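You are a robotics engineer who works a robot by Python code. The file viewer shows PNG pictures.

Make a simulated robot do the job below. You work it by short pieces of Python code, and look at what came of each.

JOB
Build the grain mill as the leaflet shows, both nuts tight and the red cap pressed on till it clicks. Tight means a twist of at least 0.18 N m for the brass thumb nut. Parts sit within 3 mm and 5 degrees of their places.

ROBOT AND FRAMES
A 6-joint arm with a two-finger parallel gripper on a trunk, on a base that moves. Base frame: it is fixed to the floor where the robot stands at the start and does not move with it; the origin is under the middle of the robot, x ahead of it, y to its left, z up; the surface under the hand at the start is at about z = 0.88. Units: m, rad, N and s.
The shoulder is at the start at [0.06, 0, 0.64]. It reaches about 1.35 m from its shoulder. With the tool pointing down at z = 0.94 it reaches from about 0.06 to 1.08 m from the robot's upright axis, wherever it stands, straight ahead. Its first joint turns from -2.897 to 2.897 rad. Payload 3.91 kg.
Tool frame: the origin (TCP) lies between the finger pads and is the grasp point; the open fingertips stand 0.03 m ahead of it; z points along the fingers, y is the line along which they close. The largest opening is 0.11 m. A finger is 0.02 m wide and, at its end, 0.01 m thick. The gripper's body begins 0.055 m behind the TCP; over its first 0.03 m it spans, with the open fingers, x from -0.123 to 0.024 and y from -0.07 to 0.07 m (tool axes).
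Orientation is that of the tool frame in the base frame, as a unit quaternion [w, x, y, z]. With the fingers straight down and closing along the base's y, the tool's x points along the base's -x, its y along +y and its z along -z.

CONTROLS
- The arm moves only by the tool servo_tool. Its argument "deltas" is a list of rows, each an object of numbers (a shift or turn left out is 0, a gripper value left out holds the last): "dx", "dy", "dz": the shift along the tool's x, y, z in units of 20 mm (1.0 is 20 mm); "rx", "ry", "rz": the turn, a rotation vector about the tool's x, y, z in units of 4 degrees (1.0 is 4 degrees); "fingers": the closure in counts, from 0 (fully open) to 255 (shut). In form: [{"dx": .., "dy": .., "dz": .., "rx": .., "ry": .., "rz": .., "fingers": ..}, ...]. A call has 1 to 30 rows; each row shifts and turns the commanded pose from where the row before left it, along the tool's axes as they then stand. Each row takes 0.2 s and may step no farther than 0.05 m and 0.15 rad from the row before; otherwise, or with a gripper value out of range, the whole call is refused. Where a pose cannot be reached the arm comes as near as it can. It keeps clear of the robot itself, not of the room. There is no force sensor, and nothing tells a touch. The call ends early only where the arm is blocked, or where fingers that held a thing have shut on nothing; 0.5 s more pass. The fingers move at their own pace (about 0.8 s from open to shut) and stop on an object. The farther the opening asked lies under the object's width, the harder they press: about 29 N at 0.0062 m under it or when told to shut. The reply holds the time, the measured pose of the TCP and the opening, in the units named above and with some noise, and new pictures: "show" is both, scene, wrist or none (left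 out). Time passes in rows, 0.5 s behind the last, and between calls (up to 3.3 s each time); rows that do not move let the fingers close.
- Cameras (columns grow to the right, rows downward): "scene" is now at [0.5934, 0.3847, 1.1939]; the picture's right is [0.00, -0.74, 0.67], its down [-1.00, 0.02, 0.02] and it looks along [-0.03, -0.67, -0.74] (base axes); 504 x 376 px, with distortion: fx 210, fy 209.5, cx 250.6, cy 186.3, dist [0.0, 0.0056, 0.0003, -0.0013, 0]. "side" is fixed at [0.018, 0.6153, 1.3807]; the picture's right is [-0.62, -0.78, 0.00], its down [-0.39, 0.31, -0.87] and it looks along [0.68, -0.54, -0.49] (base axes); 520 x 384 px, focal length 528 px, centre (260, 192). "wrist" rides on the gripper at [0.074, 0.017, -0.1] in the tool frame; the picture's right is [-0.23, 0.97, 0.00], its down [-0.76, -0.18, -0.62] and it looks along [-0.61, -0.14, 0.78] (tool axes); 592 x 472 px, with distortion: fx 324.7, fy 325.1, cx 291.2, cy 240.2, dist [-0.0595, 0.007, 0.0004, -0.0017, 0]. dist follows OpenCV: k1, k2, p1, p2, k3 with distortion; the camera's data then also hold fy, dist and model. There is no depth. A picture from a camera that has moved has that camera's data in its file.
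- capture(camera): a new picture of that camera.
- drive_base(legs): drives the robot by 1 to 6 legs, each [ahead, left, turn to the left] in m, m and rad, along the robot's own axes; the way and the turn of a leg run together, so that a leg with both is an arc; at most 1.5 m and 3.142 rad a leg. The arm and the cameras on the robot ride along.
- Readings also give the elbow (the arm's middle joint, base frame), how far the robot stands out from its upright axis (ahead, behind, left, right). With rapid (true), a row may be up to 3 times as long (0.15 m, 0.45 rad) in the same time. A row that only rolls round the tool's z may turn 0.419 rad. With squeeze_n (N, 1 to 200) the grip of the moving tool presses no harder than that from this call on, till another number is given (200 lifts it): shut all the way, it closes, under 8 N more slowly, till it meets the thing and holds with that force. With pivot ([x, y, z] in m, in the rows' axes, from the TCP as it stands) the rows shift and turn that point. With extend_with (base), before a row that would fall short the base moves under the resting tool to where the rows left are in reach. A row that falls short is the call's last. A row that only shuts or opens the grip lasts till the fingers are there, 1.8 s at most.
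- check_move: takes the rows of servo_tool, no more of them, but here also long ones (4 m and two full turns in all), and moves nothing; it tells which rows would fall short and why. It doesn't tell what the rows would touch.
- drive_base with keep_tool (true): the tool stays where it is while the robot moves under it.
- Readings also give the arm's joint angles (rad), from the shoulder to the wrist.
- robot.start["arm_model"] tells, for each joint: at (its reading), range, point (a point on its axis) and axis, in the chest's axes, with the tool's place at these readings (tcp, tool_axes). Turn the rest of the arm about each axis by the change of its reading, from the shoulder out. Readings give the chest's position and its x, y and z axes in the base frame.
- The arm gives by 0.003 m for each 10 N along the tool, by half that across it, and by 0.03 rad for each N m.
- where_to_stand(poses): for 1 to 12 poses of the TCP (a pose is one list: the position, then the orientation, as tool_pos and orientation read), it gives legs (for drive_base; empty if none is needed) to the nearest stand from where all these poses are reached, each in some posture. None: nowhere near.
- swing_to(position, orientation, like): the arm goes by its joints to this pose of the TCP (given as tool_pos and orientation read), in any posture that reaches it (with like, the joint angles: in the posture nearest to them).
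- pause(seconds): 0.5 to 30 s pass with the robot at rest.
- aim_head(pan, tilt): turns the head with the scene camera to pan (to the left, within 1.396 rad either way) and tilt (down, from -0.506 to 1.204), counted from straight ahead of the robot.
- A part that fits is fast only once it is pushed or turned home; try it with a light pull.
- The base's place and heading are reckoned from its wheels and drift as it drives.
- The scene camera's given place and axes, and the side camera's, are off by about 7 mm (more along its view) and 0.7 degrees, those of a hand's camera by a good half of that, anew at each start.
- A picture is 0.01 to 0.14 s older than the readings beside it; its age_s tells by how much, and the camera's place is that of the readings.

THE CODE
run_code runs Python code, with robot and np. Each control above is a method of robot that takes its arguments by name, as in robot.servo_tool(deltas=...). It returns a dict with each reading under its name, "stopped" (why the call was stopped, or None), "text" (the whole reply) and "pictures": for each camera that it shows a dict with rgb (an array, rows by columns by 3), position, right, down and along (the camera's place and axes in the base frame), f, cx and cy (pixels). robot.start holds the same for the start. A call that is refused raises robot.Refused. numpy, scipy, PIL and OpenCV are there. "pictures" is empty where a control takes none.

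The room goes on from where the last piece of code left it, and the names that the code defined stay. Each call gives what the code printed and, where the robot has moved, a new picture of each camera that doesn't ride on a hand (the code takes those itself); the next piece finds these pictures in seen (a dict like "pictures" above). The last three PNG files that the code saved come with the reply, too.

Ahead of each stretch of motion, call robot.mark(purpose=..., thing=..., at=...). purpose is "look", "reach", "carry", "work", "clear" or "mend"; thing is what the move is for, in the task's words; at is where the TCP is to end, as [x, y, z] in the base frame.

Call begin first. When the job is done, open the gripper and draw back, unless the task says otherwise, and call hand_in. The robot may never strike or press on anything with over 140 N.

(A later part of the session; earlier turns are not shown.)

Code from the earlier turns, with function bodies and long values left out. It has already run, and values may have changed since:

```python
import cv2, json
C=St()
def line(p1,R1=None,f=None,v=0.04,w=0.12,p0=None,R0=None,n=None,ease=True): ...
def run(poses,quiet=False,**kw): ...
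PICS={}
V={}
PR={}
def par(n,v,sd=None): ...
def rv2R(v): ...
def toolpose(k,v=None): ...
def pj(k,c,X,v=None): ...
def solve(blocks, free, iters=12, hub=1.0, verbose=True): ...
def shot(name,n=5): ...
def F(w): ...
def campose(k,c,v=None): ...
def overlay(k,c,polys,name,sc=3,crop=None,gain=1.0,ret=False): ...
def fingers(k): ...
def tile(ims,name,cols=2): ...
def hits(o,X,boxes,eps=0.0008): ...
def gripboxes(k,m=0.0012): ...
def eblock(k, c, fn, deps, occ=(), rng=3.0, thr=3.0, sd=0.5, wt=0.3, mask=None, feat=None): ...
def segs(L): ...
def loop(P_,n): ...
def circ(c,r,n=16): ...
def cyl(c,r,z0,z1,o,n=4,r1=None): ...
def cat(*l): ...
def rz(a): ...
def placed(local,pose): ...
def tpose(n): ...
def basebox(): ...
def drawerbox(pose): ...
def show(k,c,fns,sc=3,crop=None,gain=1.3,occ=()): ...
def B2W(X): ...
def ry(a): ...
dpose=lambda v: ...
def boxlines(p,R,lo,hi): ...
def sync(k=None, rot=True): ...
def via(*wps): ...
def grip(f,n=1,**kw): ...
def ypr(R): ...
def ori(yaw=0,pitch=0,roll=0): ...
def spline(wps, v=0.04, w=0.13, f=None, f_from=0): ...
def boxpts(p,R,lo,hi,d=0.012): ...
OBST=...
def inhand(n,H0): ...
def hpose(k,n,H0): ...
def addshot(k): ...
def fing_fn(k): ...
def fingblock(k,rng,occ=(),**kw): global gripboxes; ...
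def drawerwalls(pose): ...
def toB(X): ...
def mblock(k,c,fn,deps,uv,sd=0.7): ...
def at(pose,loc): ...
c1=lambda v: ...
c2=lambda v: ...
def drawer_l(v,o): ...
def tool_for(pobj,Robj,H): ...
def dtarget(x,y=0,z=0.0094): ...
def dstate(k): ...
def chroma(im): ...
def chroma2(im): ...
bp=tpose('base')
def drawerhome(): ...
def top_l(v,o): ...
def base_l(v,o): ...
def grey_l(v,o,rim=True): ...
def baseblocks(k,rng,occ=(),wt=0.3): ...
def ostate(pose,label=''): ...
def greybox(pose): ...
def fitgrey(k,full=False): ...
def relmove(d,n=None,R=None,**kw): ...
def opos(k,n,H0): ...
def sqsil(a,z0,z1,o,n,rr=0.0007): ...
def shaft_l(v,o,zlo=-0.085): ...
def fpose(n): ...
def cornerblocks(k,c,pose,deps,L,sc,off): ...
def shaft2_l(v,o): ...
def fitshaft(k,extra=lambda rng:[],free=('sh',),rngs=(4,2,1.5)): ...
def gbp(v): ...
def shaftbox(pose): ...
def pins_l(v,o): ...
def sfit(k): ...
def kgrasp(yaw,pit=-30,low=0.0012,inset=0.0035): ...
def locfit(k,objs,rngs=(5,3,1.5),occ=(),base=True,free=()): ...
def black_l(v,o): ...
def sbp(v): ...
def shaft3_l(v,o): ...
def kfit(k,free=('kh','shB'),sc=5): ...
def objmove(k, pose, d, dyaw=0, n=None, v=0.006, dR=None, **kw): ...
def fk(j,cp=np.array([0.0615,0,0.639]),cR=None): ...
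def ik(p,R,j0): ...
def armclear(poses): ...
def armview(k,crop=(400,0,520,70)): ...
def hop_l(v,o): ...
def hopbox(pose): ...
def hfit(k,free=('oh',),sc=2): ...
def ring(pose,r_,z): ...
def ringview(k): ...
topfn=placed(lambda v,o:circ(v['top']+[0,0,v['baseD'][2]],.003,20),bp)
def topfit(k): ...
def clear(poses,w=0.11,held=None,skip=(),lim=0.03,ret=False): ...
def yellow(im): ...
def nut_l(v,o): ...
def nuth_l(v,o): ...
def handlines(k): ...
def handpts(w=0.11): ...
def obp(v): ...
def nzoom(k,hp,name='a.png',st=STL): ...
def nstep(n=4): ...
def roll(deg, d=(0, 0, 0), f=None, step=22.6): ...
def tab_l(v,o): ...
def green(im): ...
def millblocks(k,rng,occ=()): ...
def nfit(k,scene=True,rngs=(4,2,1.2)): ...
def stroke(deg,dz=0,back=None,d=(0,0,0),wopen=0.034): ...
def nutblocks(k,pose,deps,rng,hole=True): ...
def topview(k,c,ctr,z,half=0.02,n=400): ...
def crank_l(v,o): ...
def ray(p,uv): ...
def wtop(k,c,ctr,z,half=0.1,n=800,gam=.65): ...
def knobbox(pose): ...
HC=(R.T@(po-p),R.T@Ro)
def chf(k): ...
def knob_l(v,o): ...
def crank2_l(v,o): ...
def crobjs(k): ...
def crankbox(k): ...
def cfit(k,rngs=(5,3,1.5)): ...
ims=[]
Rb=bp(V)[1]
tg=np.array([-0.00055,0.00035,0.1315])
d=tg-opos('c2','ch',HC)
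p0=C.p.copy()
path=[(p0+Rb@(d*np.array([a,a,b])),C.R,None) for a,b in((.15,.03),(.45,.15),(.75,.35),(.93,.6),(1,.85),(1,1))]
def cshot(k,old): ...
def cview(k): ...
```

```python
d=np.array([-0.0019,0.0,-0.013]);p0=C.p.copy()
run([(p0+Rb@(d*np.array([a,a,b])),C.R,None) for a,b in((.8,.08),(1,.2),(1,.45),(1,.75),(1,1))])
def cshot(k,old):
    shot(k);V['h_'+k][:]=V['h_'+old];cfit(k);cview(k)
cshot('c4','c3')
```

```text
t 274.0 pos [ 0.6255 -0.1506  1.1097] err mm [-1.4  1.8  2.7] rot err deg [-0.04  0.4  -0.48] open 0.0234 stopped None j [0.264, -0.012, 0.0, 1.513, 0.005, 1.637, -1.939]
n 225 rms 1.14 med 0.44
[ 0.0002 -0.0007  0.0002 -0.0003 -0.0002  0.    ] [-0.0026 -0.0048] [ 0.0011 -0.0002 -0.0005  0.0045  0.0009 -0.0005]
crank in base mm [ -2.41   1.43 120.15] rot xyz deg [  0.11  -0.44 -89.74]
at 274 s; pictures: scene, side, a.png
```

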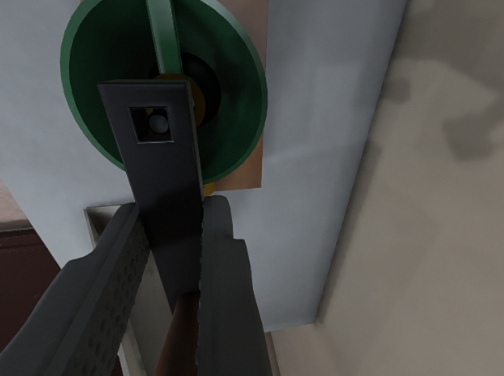

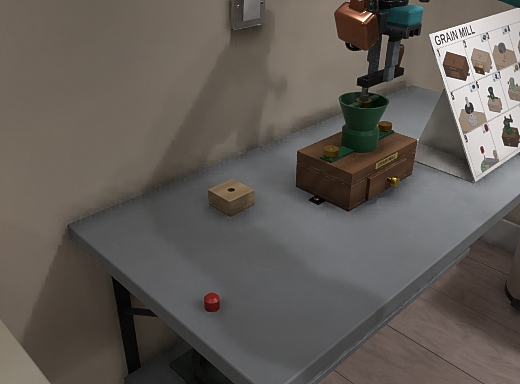

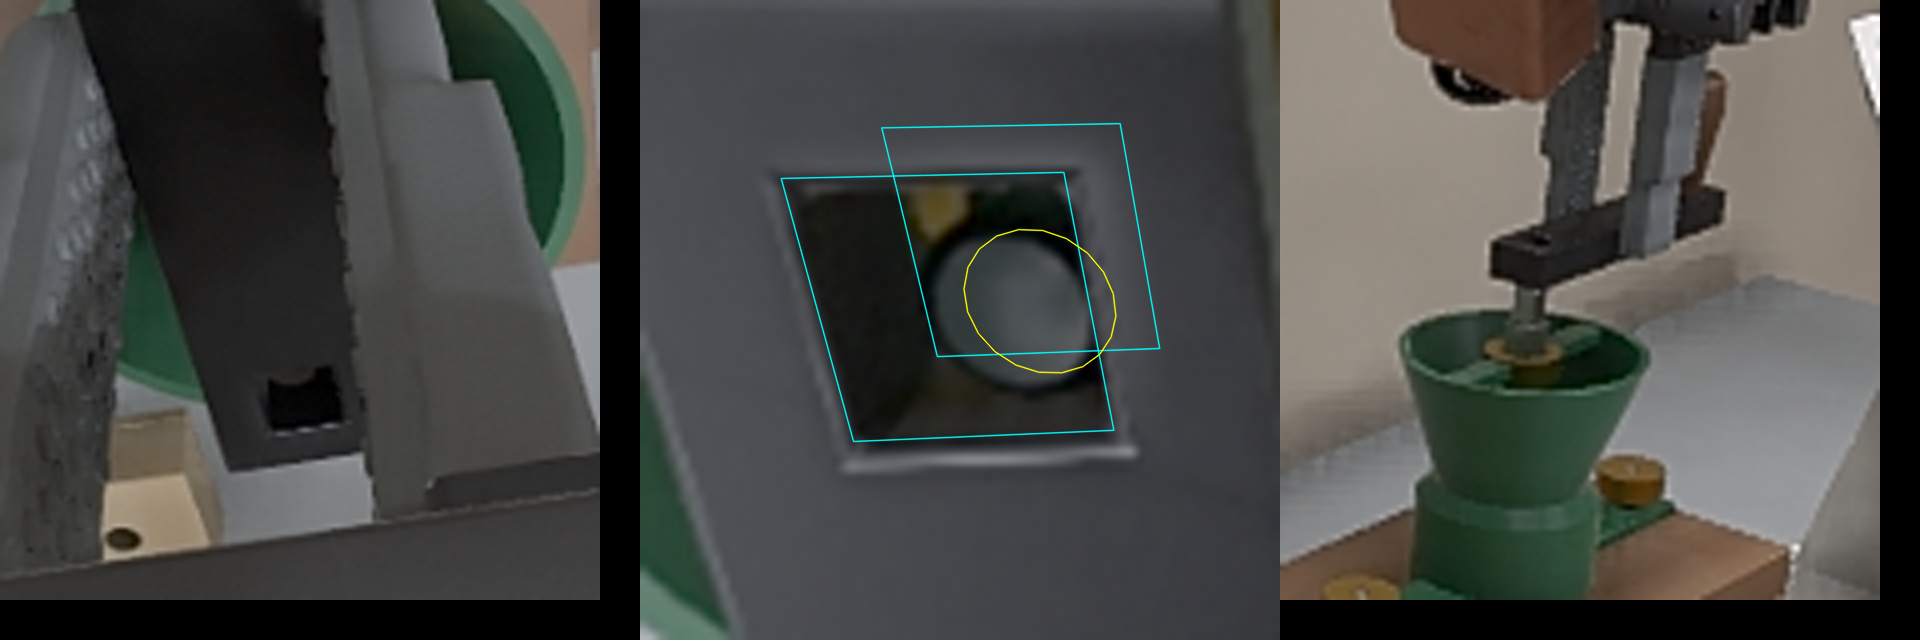

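```python
run(line(C.p+Rb@np.array([0.0010,-0.0007,-0.0032]),n=2))
def tophole(k):
    # the shaft's tip as seen through the hole, in the crank's axes
    p,R=hpose(k,'ch',HC)(V)
    def mk(X,uv,o):
        ol=R.T@(o-p);Xl=(X-p)@R;s=(0.0131-ol[2])/(Xl[:,2]-ol[2]);q=ol+(Xl-ol)*s[:,None];return (np.abs(q[:,:2]).max(1)<0.0046)|(Xl[:,2]>0.013)
    V['top'][2]=0.128;pr=PR['top'];PR['top']=(V['top'].copy(),np.array([.01,.01,1e-5]))
    for rng in(4,2,1.2): solve([eblock(k,'scene',topfn,['top'],(),rng,mask=mk)],['top'],verbose=False)
    PR['top']=pr
    print('tip',np.round(V['top']*1000,2),'tip - hole',np.round((V['top'][:2]-opos(k,'ch',HC)[:2])*1000,2))
shot('c5');V['h_c5'][:]=V['h_c4'];cfit('c5');V['top'][:2]=[-0.0012,0.0002];tophole('c5');cview('c5')
```

```text
t 274.8 pos [ 0.6264 -0.1515  1.1072] err mm [-1.6  1.5  3.4] rot err deg [ 0.13  0.41 -0.48] open 0.0234 stopped None j [0.265, -0.01, 0.0, 1.518, 0.005, 1.632, -1.939]
n 224 rms 1.06 med 0.49
[-0.0002 -0.0005  0.0001 -0.0001  0.0001  0.0001] [-0.0026 -0.0046] [ 0.0011 -0.0002 -0.0005  0.0055  0.0014 -0.001 ]
crank in base mm [ -0.97   0.19 116.76] rot xyz deg [  0.11  -0.47 -89.73]
tip [ -0.82  -0.61 128.  ] tip - hole [ 0.15 -0.8 ]
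at 275 s; pictures: scene, side, a.png
```

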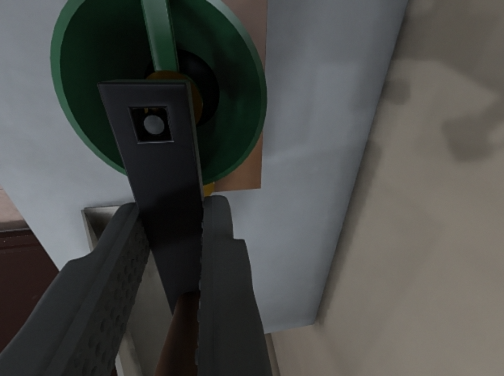

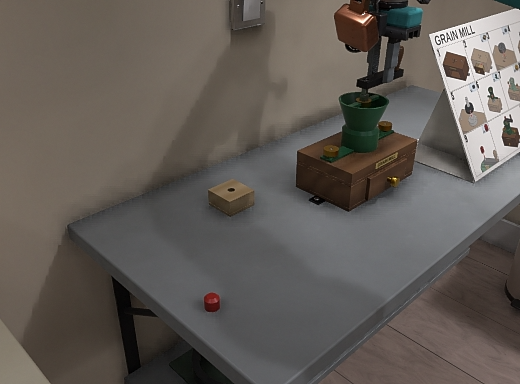

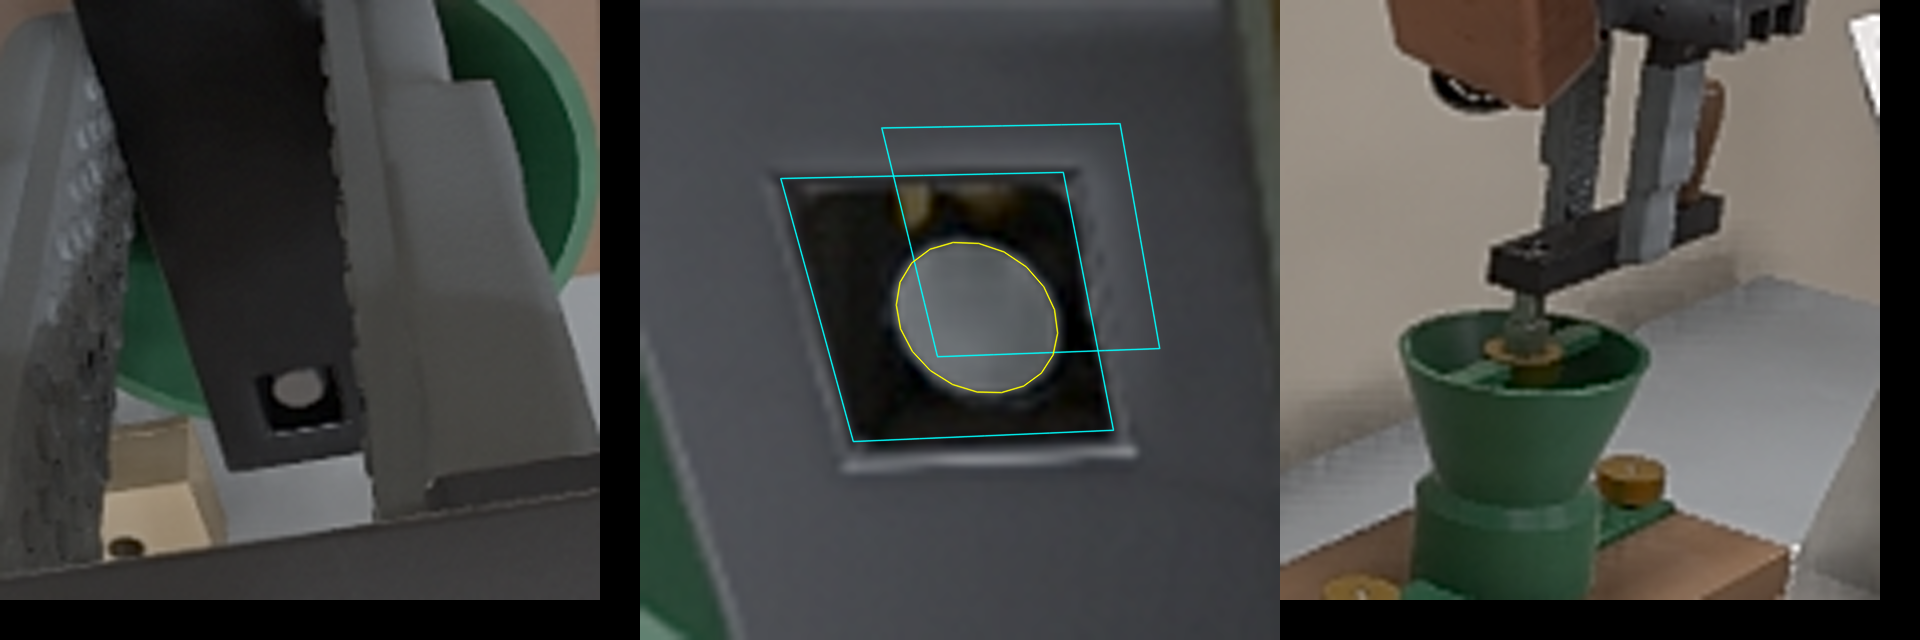

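```python
p0=C.p.copy();run([(p0+Rb@np.array([0,-0.0004,z]),C.R,None) for z in(-0.001,-0.003,-0.0055)])
shot('c6');V['h_c6'][:]=V['h_c5'];cfit('c6');tophole('c6');cview('c6')
```

```text
t 275.8 pos [ 0.6274 -0.1531  1.1003] err mm [-0.6  0.3  2. ] rot err deg [ 0.13  0.41 -0.48] open 0.0234 stopped None j [0.265, -0.012, 0.0, 1.531, 0.005, 1.62, -1.941]
n 219 rms 1.07 med 0.47
[-0.0001  0.      0.0001  0.0002  0.0001  0.0001] [-0.0023 -0.0063] [ 0.0008 -0.0003 -0.0004  0.0034 -0.0014 -0.0004]
crank in base mm [ -1.05  -0.04 110.28] rot xyz deg [  0.3   -0.35 -89.75]
tip [ -1.03  -0.58 128.  ] tip - hole [ 0.02 -0.54]
at 276 s; pictures: scene, side, a.png
```

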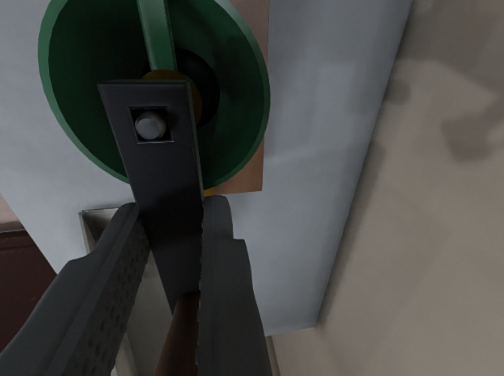

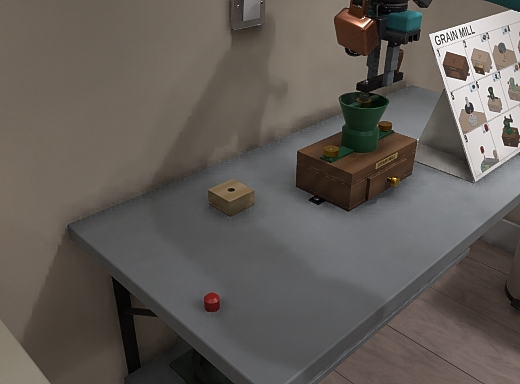

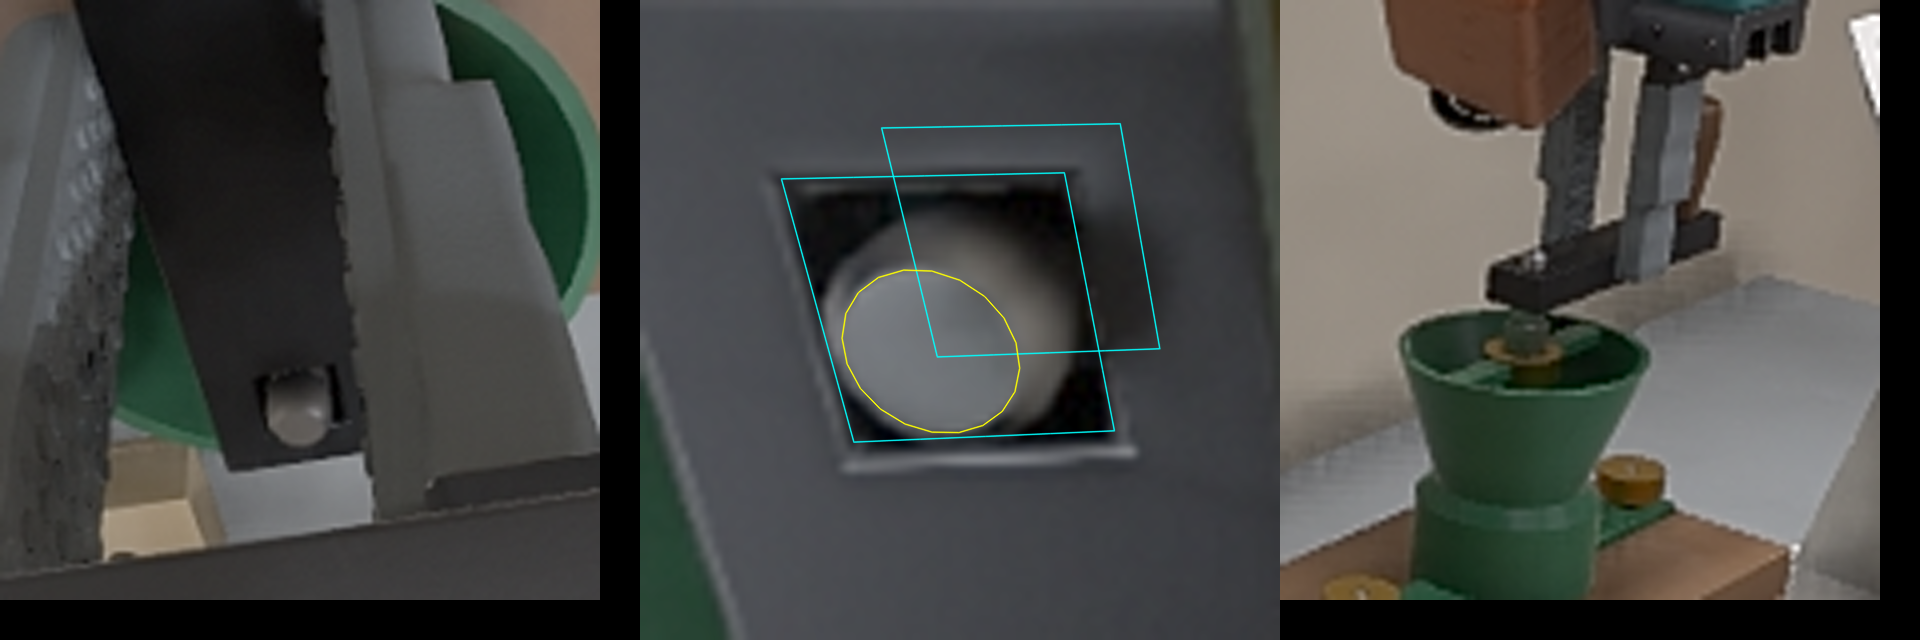

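```python
p0=C.p.copy();run([(p0+Rb@np.array([0.0003,0,z]),C.R,None) for z in(-0.003,-0.006,-0.008,-0.0093)])
shot('c7');V['h_c7'][:]=V['h_c6'];cfit('c7');topfit('c7');cview('c7')
```

```text
t 277.0 pos [ 0.6273 -0.1526  1.0923] err mm [-1.   0.8  3.3] rot err deg [ 0.13  0.41 -0.48] open 0.0234 stopped None j [0.267, -0.014, 0.0, 1.548, 0.005, 1.604, -1.941]
n 210 rms 1.23 med 0.67
[-0.0003 -0.0007 -0.     -0.0002  0.0002  0.0001] [-0.0035 -0.0125] [ 0.0008 -0.0002 -0.0004  0.0057 -0.0016 -0.0025]
crank in base mm [ -0.54  -0.18 101.93] rot xyz deg [  0.31  -0.54 -89.6 ]
shaft top mm [ -2.    -0.65 125.15]
at 277 s; pictures: scene, side, a.png
```

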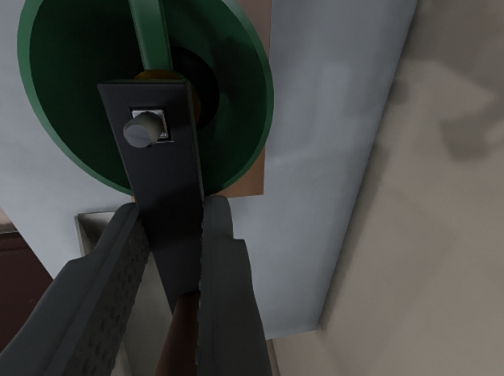

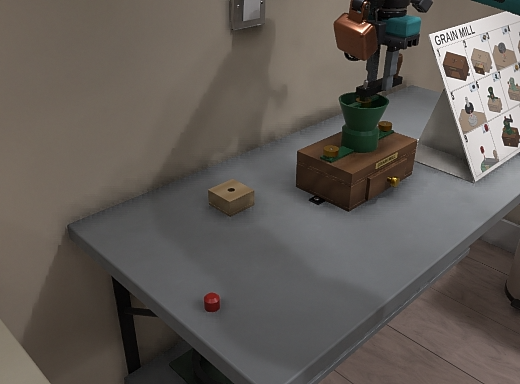

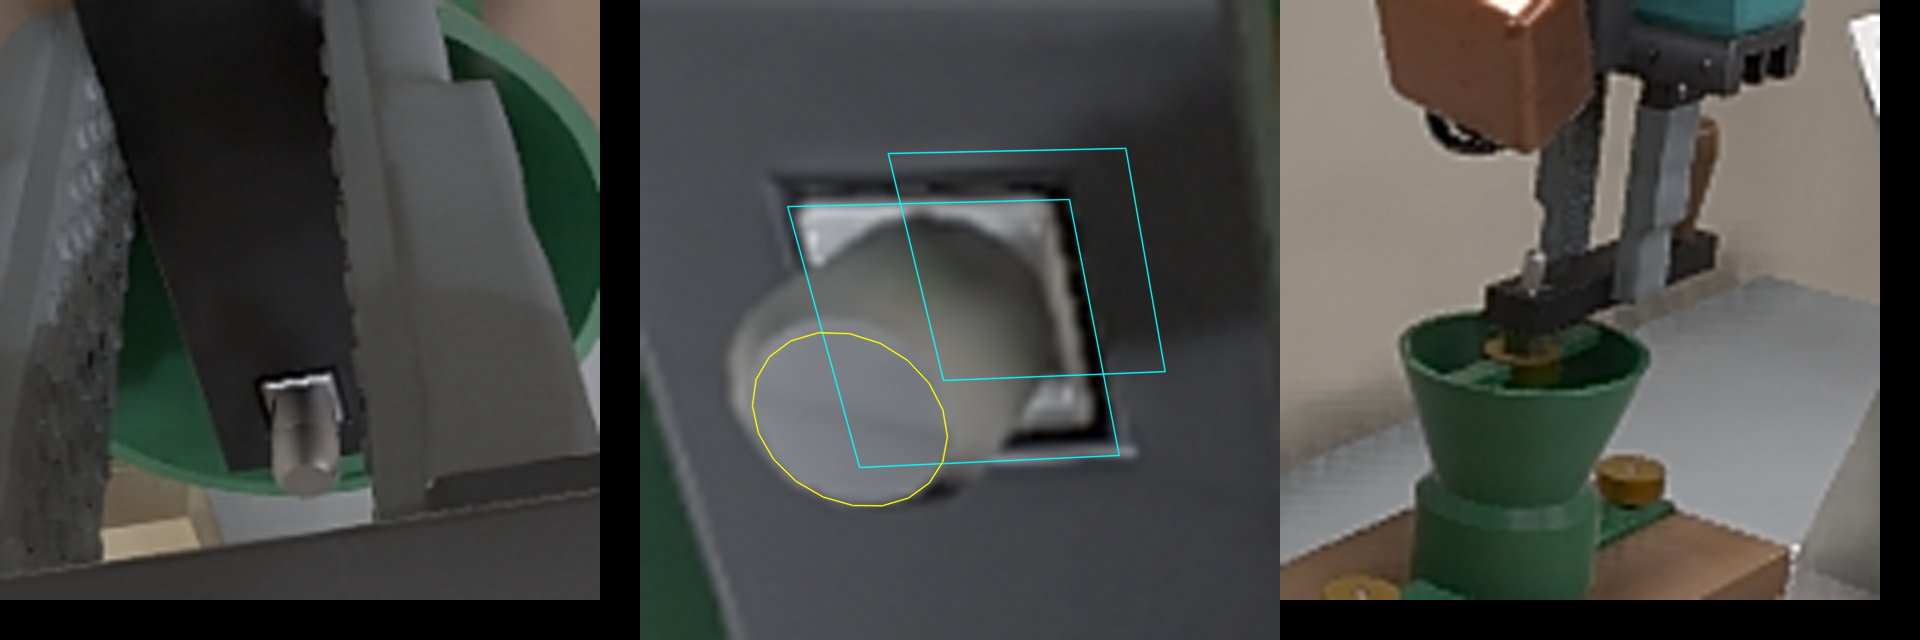

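```python
X=np.array([[0.4926,0.3213,0.89]]);best=[]
for k in PICS:
    for c in('wrist','scene'):
        if c not in PICS[k] or 's_'+k not in V: continue
        o,Q=campose(k,c);Y=(X-o)@Q;uv=pj(k,c,X)[0];h,w=PICS[k][c]['rgb'].shape[:2]
        if Y[0,2]>0.03 and 20<uv[0]<w-20 and 20<uv[1]<h-20 and abs(Y[0,:2]).max()<1.2*Y[0,2] and not hits(o,X,gripboxes(k))[0]: best.append((round(float(Y[0,2]/PICS[k][c]['f']*1000),2),k,c,uv.round()))
best.sort(key=lambda t:t[0]);print([b[:3] for b in best[:16]])
par('cap',[0.4926,0.3213,0],[.003,.003,1e-6]);par('capD',[0.011,0.0145,0.008,0.0185],.002)
def cap_l(v,o):
    r,h1,r2,h2=v['capD'];d=np.array(o[:2])/np.hypot(*o[:2]);a0=np.arctan2(d[1],d[0])
    def arc(rr,z,a,b,n):
        t=a0+np.radians(np.linspace(a,b,n));return np.c_[rr*np.cos(t),rr*np.sin(t),z+0*t],np.c_[-np.sin(t),np.cos(t),0*t]
    return cat(arc(r,0,-65,65,16),cyl(np.zeros(2),r,0.001,h1-.001,o,6),arc(r2,h2,-50,50,8),arc(r,h1,-70,70,10))
capp=tpose('cap');capfn=placed(cap_l,capp)
tile([overlay(k,c,[],0,6,(uv[0]-40,uv[1]-40,uv[0]+40,uv[1]+40),1.3,1) for _,k,c,uv in best[:12]],'a.png',4)
```

```text
[(0.45, 'n1', 'scene'), (0.45, 'n2', 'scene'), (0.54, 'n1', 'wrist'), (0.54, 'n2', 'wrist'), (0.58, 'n0', 'wrist'), (0.59, 'n0', 'scene'), (0.72, 'r2', 'wrist'), (0.76, 'd1', 'scene'), (0.77, 'd0', 'scene'), (1.04, 'start', 'wrist'), (1.11, 'c1', 'scene'), (1.24, 'c0', 'scene'), (1.33, 'r2', 'scene'), (1.36, 'start', 'scene'), (1.75, 'r1', 'scene')]
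at 277 s; pictures: a.png
```

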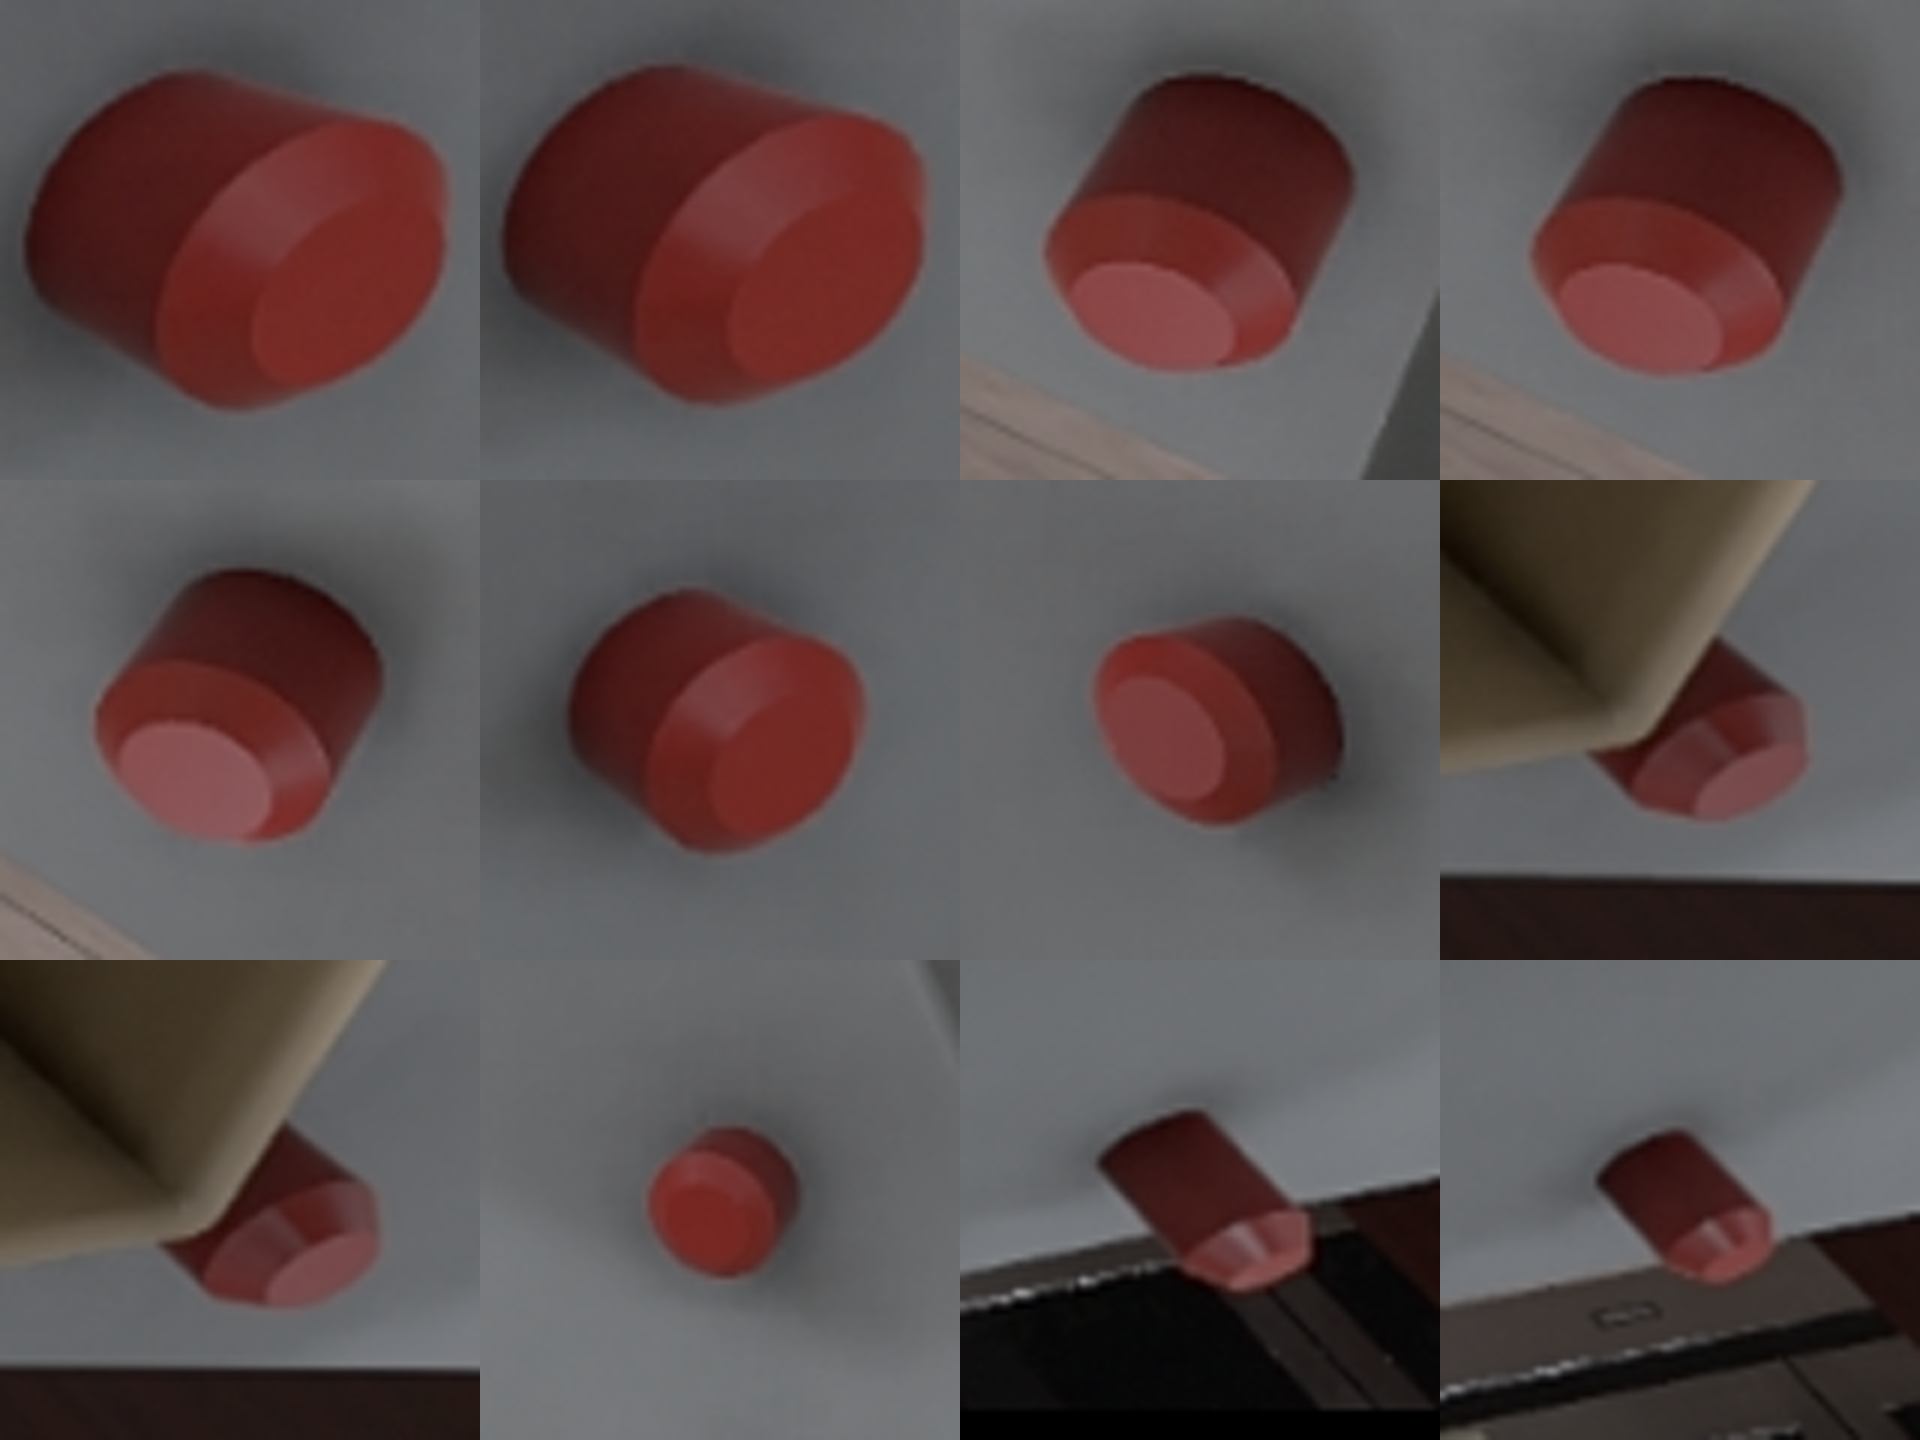

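```python
V['capD'][:]=[0.011,0.015,0.007,0.019];vs=[b[1:3] for b in best[:7]]
for rng in(5,3,1.5): sd=solve([eblock(k,c,capfn,['cap','capD'],(),rng) for k,c in vs],['cap','capD'],verbose=rng<2,hub=rng/1.5)
print(V['cap'],V['capD'])
tile([show(k,c,[capfn],5,(uv[0]-40,uv[1]-40,uv[0]+40,uv[1]+40)) for _,k,c,uv in best[1:7]],'a.png',3)
pcr=hpose('c7','ch',HC)(V)
OBST['knob']=(*pcr,(.080,-.012,0),(.104,.012,.057));OBST['crank']=(*pcr,(-.012,-.012,0),(.105,.012,.0132))
sync('c7');cx,cy=V['cap'][:2];p=toolpose('c7')[0];print(p,C.dp)
path=spline([[p[0],p[1],1.118,96],[p[0]-0.012,p[1]+0.03,1.145,96],[0.565,0.05,1.115,96],[0.505,0.275,1.01,96],[cx,cy,0.945,96]],v=0.042)
clear(path,0.036,lim=0.025);armclear(path)
```

```text
n 320 rms 0.92 med 0.52
[ 0.493   0.3211 -0.    ] [0.0108 0.0158 0.0071 0.0201]
[ 0.6273 -0.1534  1.0922] [-0.001  -0.0001  0.0032]
17 rows; {('fing', 'crank'): (0.0081, 0), ('fing', 'cap'): (0.0176, 16)}
forearm-leaflet (0.1582, 0)
at 277 s; pictures: a.png
```

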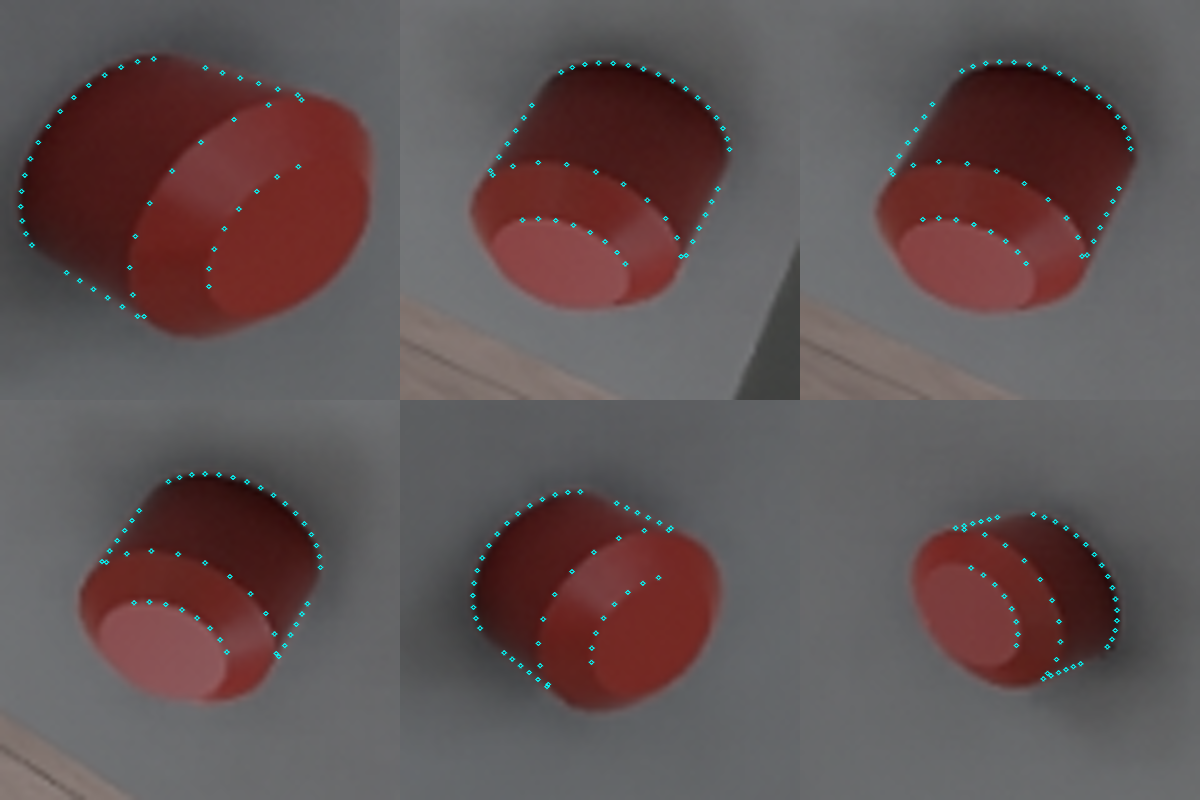

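```python
robot.mark(purpose='clear',thing='crank',at=(path[2][0]+C.dp).tolist())
grip(F(0.036))
shot('c8');V['h_c8'][:]=V['h_c6'];ch7=V['ch'].copy();PR['ch']=(ch7.copy(),np.array([.002,.002,.002,.05,.1,.05]))
cfit('c8',(9,6,3,1.5))
tile([show('c8',c,[o[0] for o in crobjs('c8')],1.5,None,1.4) for c in('wrist','scene')],'a.png',2)
tile([overlay(k,'side',[],0,7,(315,40,435,160),1.3,1) for k in('c7','c8')],'b.png',2)
```

```text
t 277.6 pos [ 0.6264 -0.1542  1.0923] err mm [-1.9 -0.8  3.3] rot err deg [ 0.08 -0.17 -0.48] open 0.0363 stopped None j [0.269, -0.016, 0.0, 1.55, 0.009, 1.597, -1.943]
n 265 rms 1.56 med 0.96
[ 0.0002 -0.0001 -0.      0.0002 -0.0001  0.0001] [-0.0023 -0.0136] [ 0.0007  0.0003 -0.0001 -0.0193 -0.0256 -0.0078]
crank in base mm [ -1.07  -0.58 101.42] rot xyz deg [  1.75   0.48 -89.29]
at 278 s; pictures: scene, side, a.png, b.png
```

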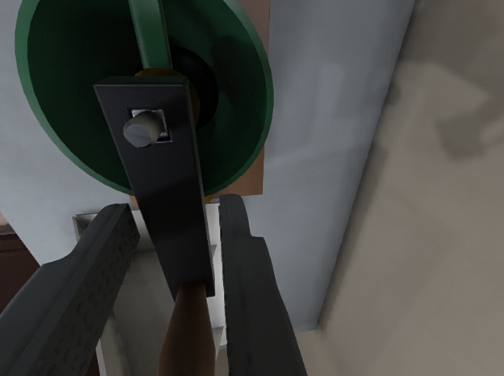

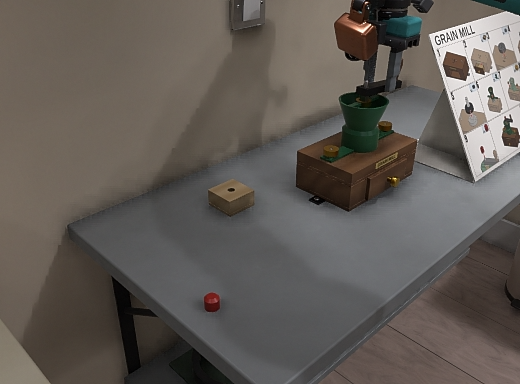

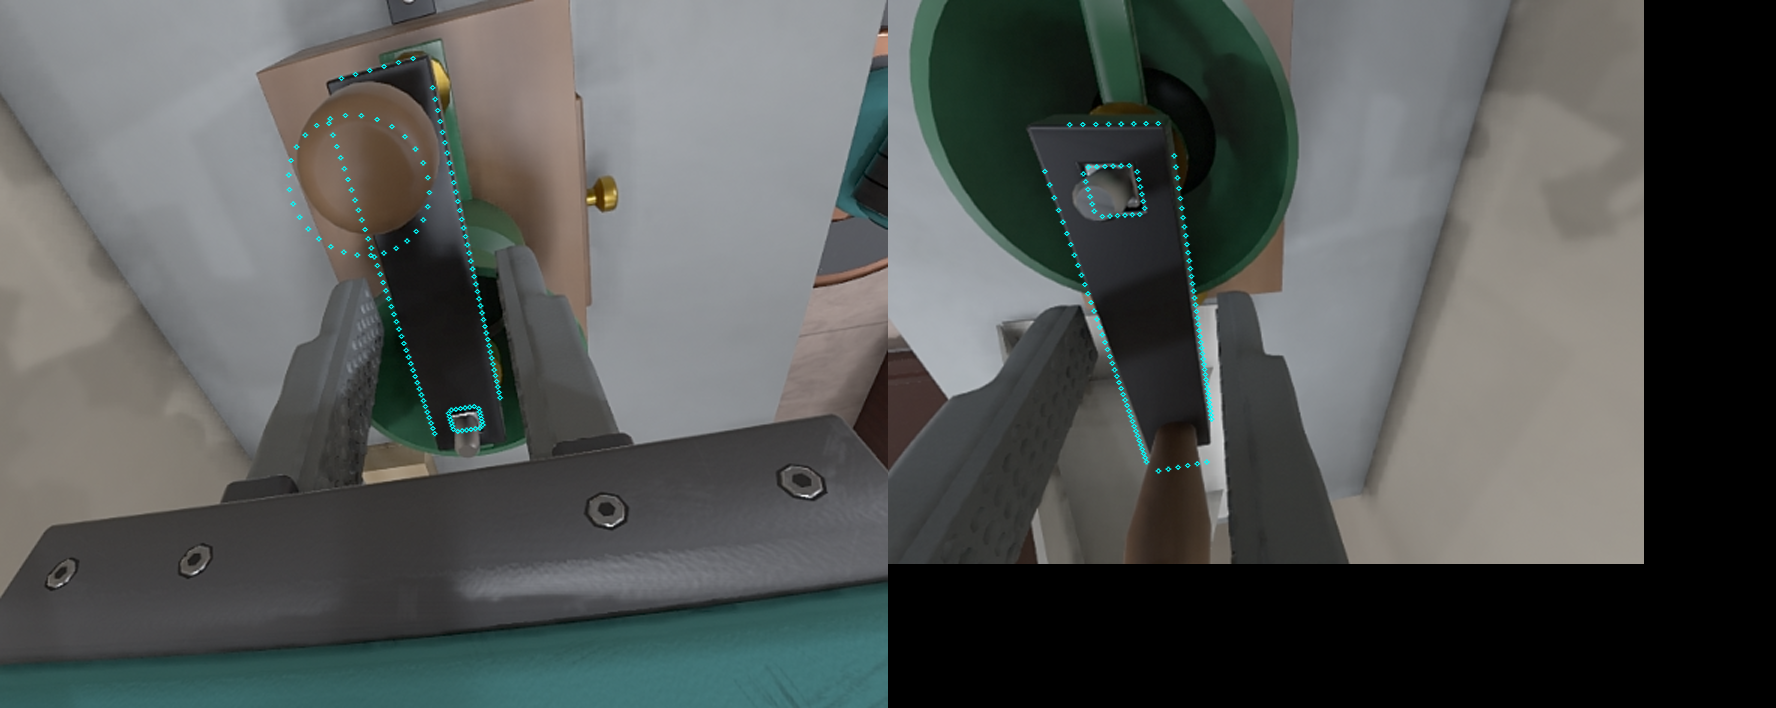

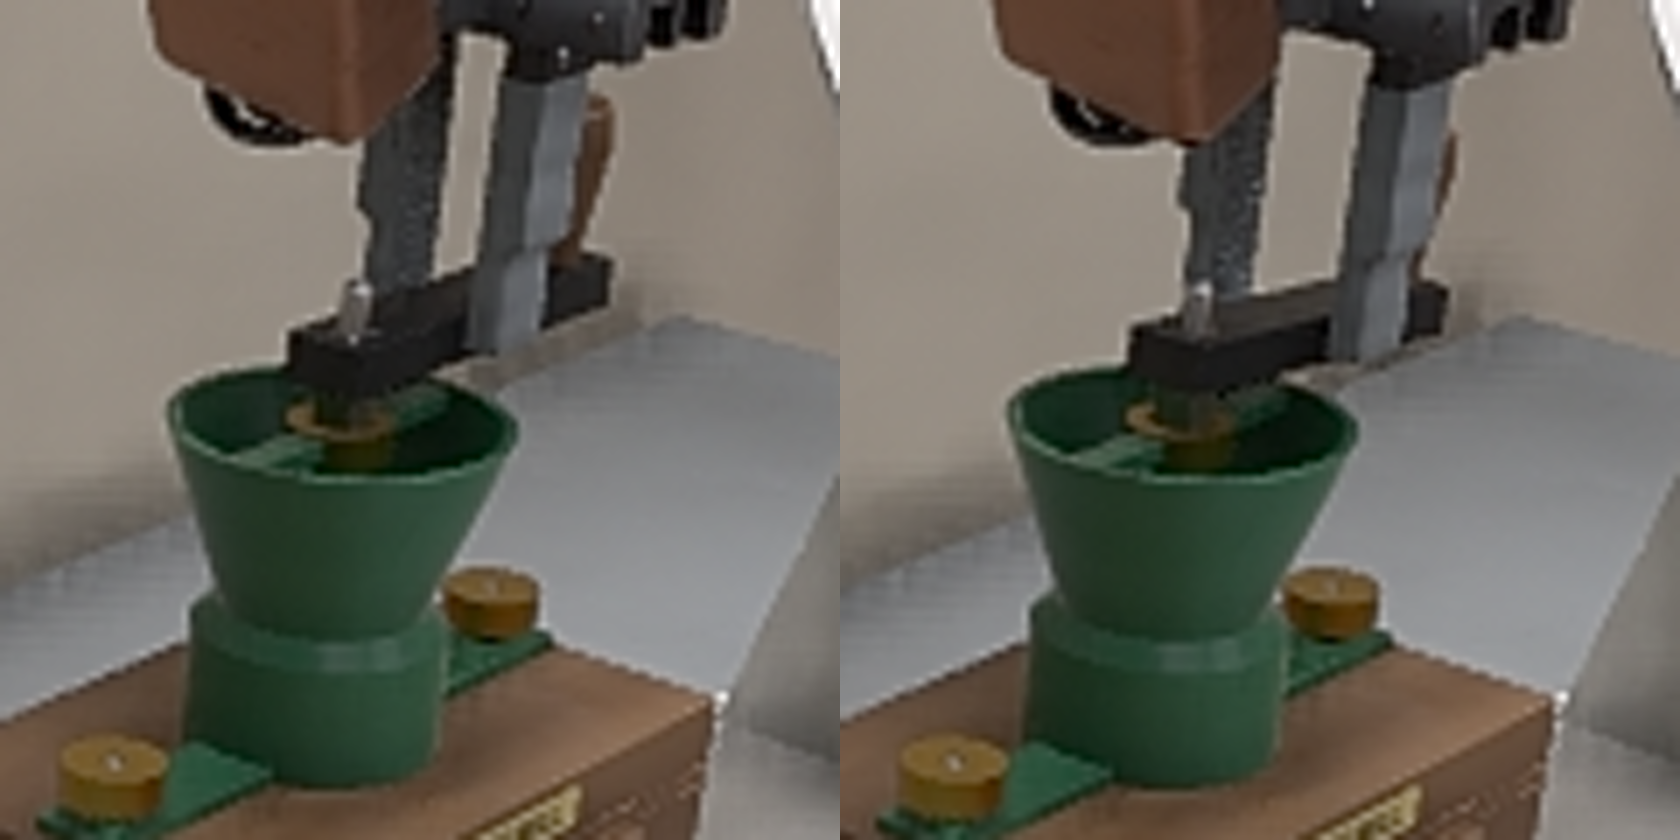

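```python
par('crB',[-0.001,-0.001,0.1022,0,0.085,0],[.003,.003,.003,.1,.2,.1])
def crp(v):
    p,R=bp(v);d=v['crB'];return p+R@(d[:3]+[0,0,v['baseD'][2]]),R@rz(d[5]-np.pi/2)@rv2R(np.r_[d[3:5],0])
def crank3_l(v,o):
    w,h,l0,l1,a=v['crankD'];L=[]
    for sg in(1,-1):
        z=0 if sg*o[1]>w else h;L.append(((-l0,sg*w,z),(l1,sg*w,z),40))
    z=0 if o[0]<-l0 else h;L.append(((-l0,w,z),(-l0,-w,z),8));z=0 if o[0]>l1 else h;L.append(((l1,w,z),(l1,-w,z),8))
    return segs(L)
def crboxes(): return knobbox(crp)+[(*crp(V),(-.013,-.013,-.001),(.106,.013,.014))]
def crblocks(k,rng,occ=()):
    return [eblock(k,c,fn,deps+['s_'+k],list(oc)+list(occ),rng) for fn,deps,oc in[(placed(crank3_l,crp),['crB'],knobbox(crp)),(placed(knob_l,crp),['crB'],())] for c in('wrist','scene')]
def crfit(k,rngs=(6,4,2.5,1.5),occ=()):
    for rng in rngs:
        solve(crblocks(k,rng,occ)+millblocks(k,min(rng,3),crboxes()+list(occ))+[fingblock(k,min(rng,3),list(occ),wt=.15)],['crB','s_'+k,'h_'+k,'o_'+k],hub=rng/1.5,verbose=rng==rngs[-1])
    print('crank mm',np.round(V['crB'][:3]*1000,2),'roll, droop, turn deg',np.round(np.degrees(V['crB'][3:]),2),V['h_'+k])
V['h_c8'][:]=V['h_c6'];crfit('c8')
tile([show('c8',c,[placed(crank3_l,crp),placed(knob_l,crp)],1.5,None,1.4) for c in('wrist','scene')],'a.png',2)
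```

```text
n 251 rms 1.21 med 0.64
crank mm [ -0.76  -2.56 101.94] roll, droop, turn deg [1.84 3.32 0.28] [-0.002  -0.0036]
at 278 s; pictures: a.png
```

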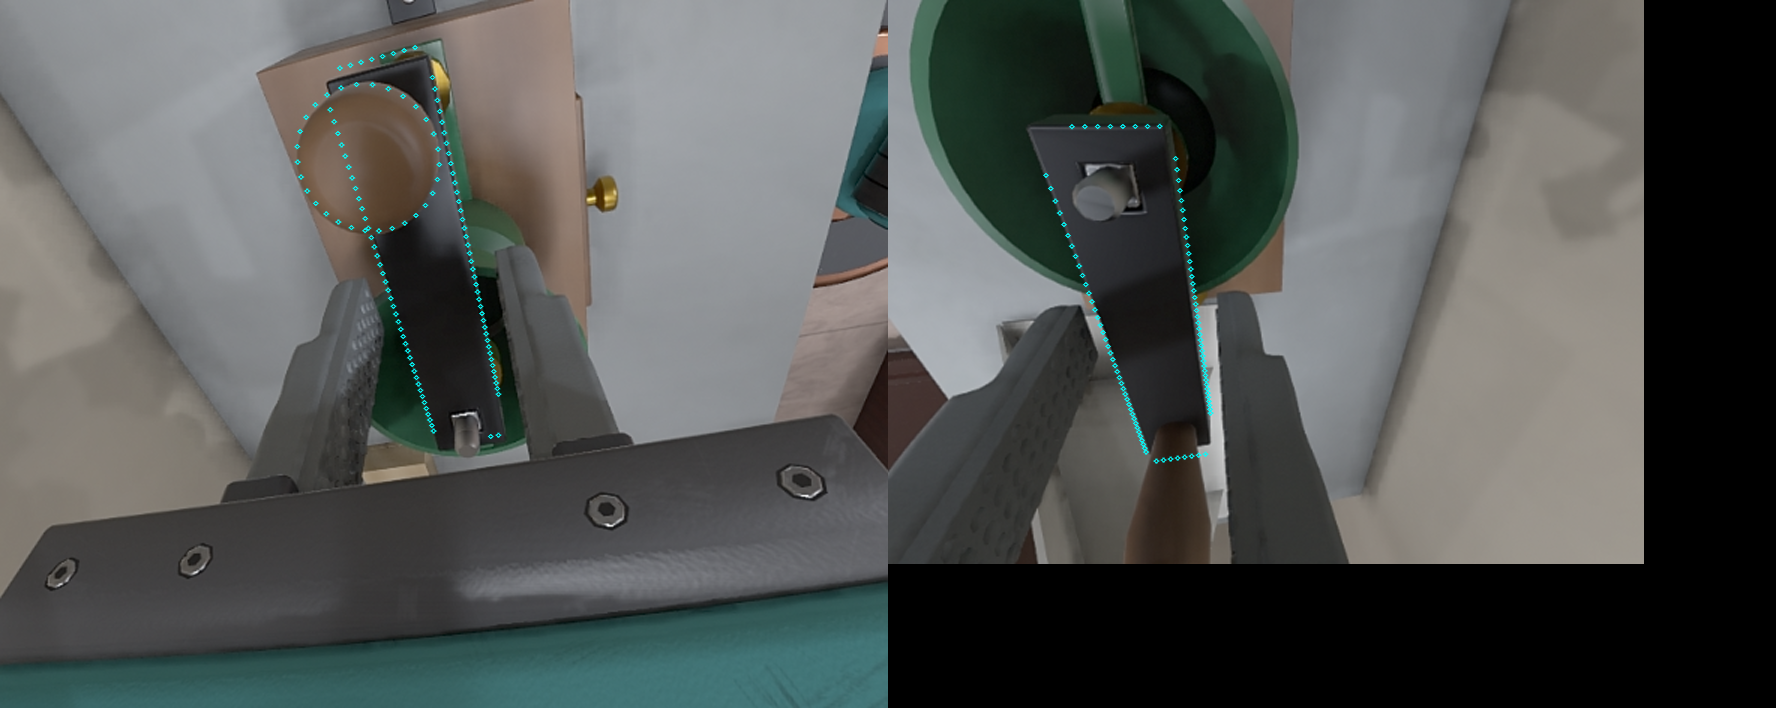

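```python
for d0 in(0.07,0.085,0.1):
    par('crB',[-0.0008,-0.0003,0.1025,0.02,d0,0.005],[.0003,.0001,.0003,.1,.2,.1]);crfit('c8',(4,2.5,1.5))
    PR['crB'][1][:3]=0.002;crfit('c8',(1.5,1.2))
tile([show('c8',c,[placed(crank3_l,crp),placed(knob_l,crp)],1.5,None,1.4) for c in('wrist','scene')],'a.png',2)
```

```text
n 260 rms 0.83 med 0.51
crank mm [ -0.89  -0.28 102.55] roll, droop, turn deg [0.3  4.8  0.26] [-0.0022 -0.0031]
n 259 rms 0.8 med 0.47
crank mm [ -0.95  -0.19 102.64] roll, droop, turn deg [0.3  4.84 0.27] [-0.0023 -0.0033]
n 260 rms 0.84 med 0.53
crank mm [ -0.89  -0.28 102.55] roll, droop, turn deg [0.27 4.79 0.26] [-0.0023 -0.0031]
n 259 rms 0.8 med 0.53
crank mm [ -0.92  -0.17 102.67] roll, droop, turn deg [0.33 4.87 0.27] [-0.0022 -0.0034]
n 257 rms 1.0 med 0.49
crank mm [ -0.74  -0.3  102.65] roll, droop, turn deg [1.15 5.65 0.04] [-0.0018 -0.0028]
n 255 rms 0.86 med 0.41
crank mm [ -0.68  -0.26 102.94] roll, droop, turn deg [1.15 5.66 0.01] [-0.0017 -0.0029]
at 278 s; pictures: a.png
```

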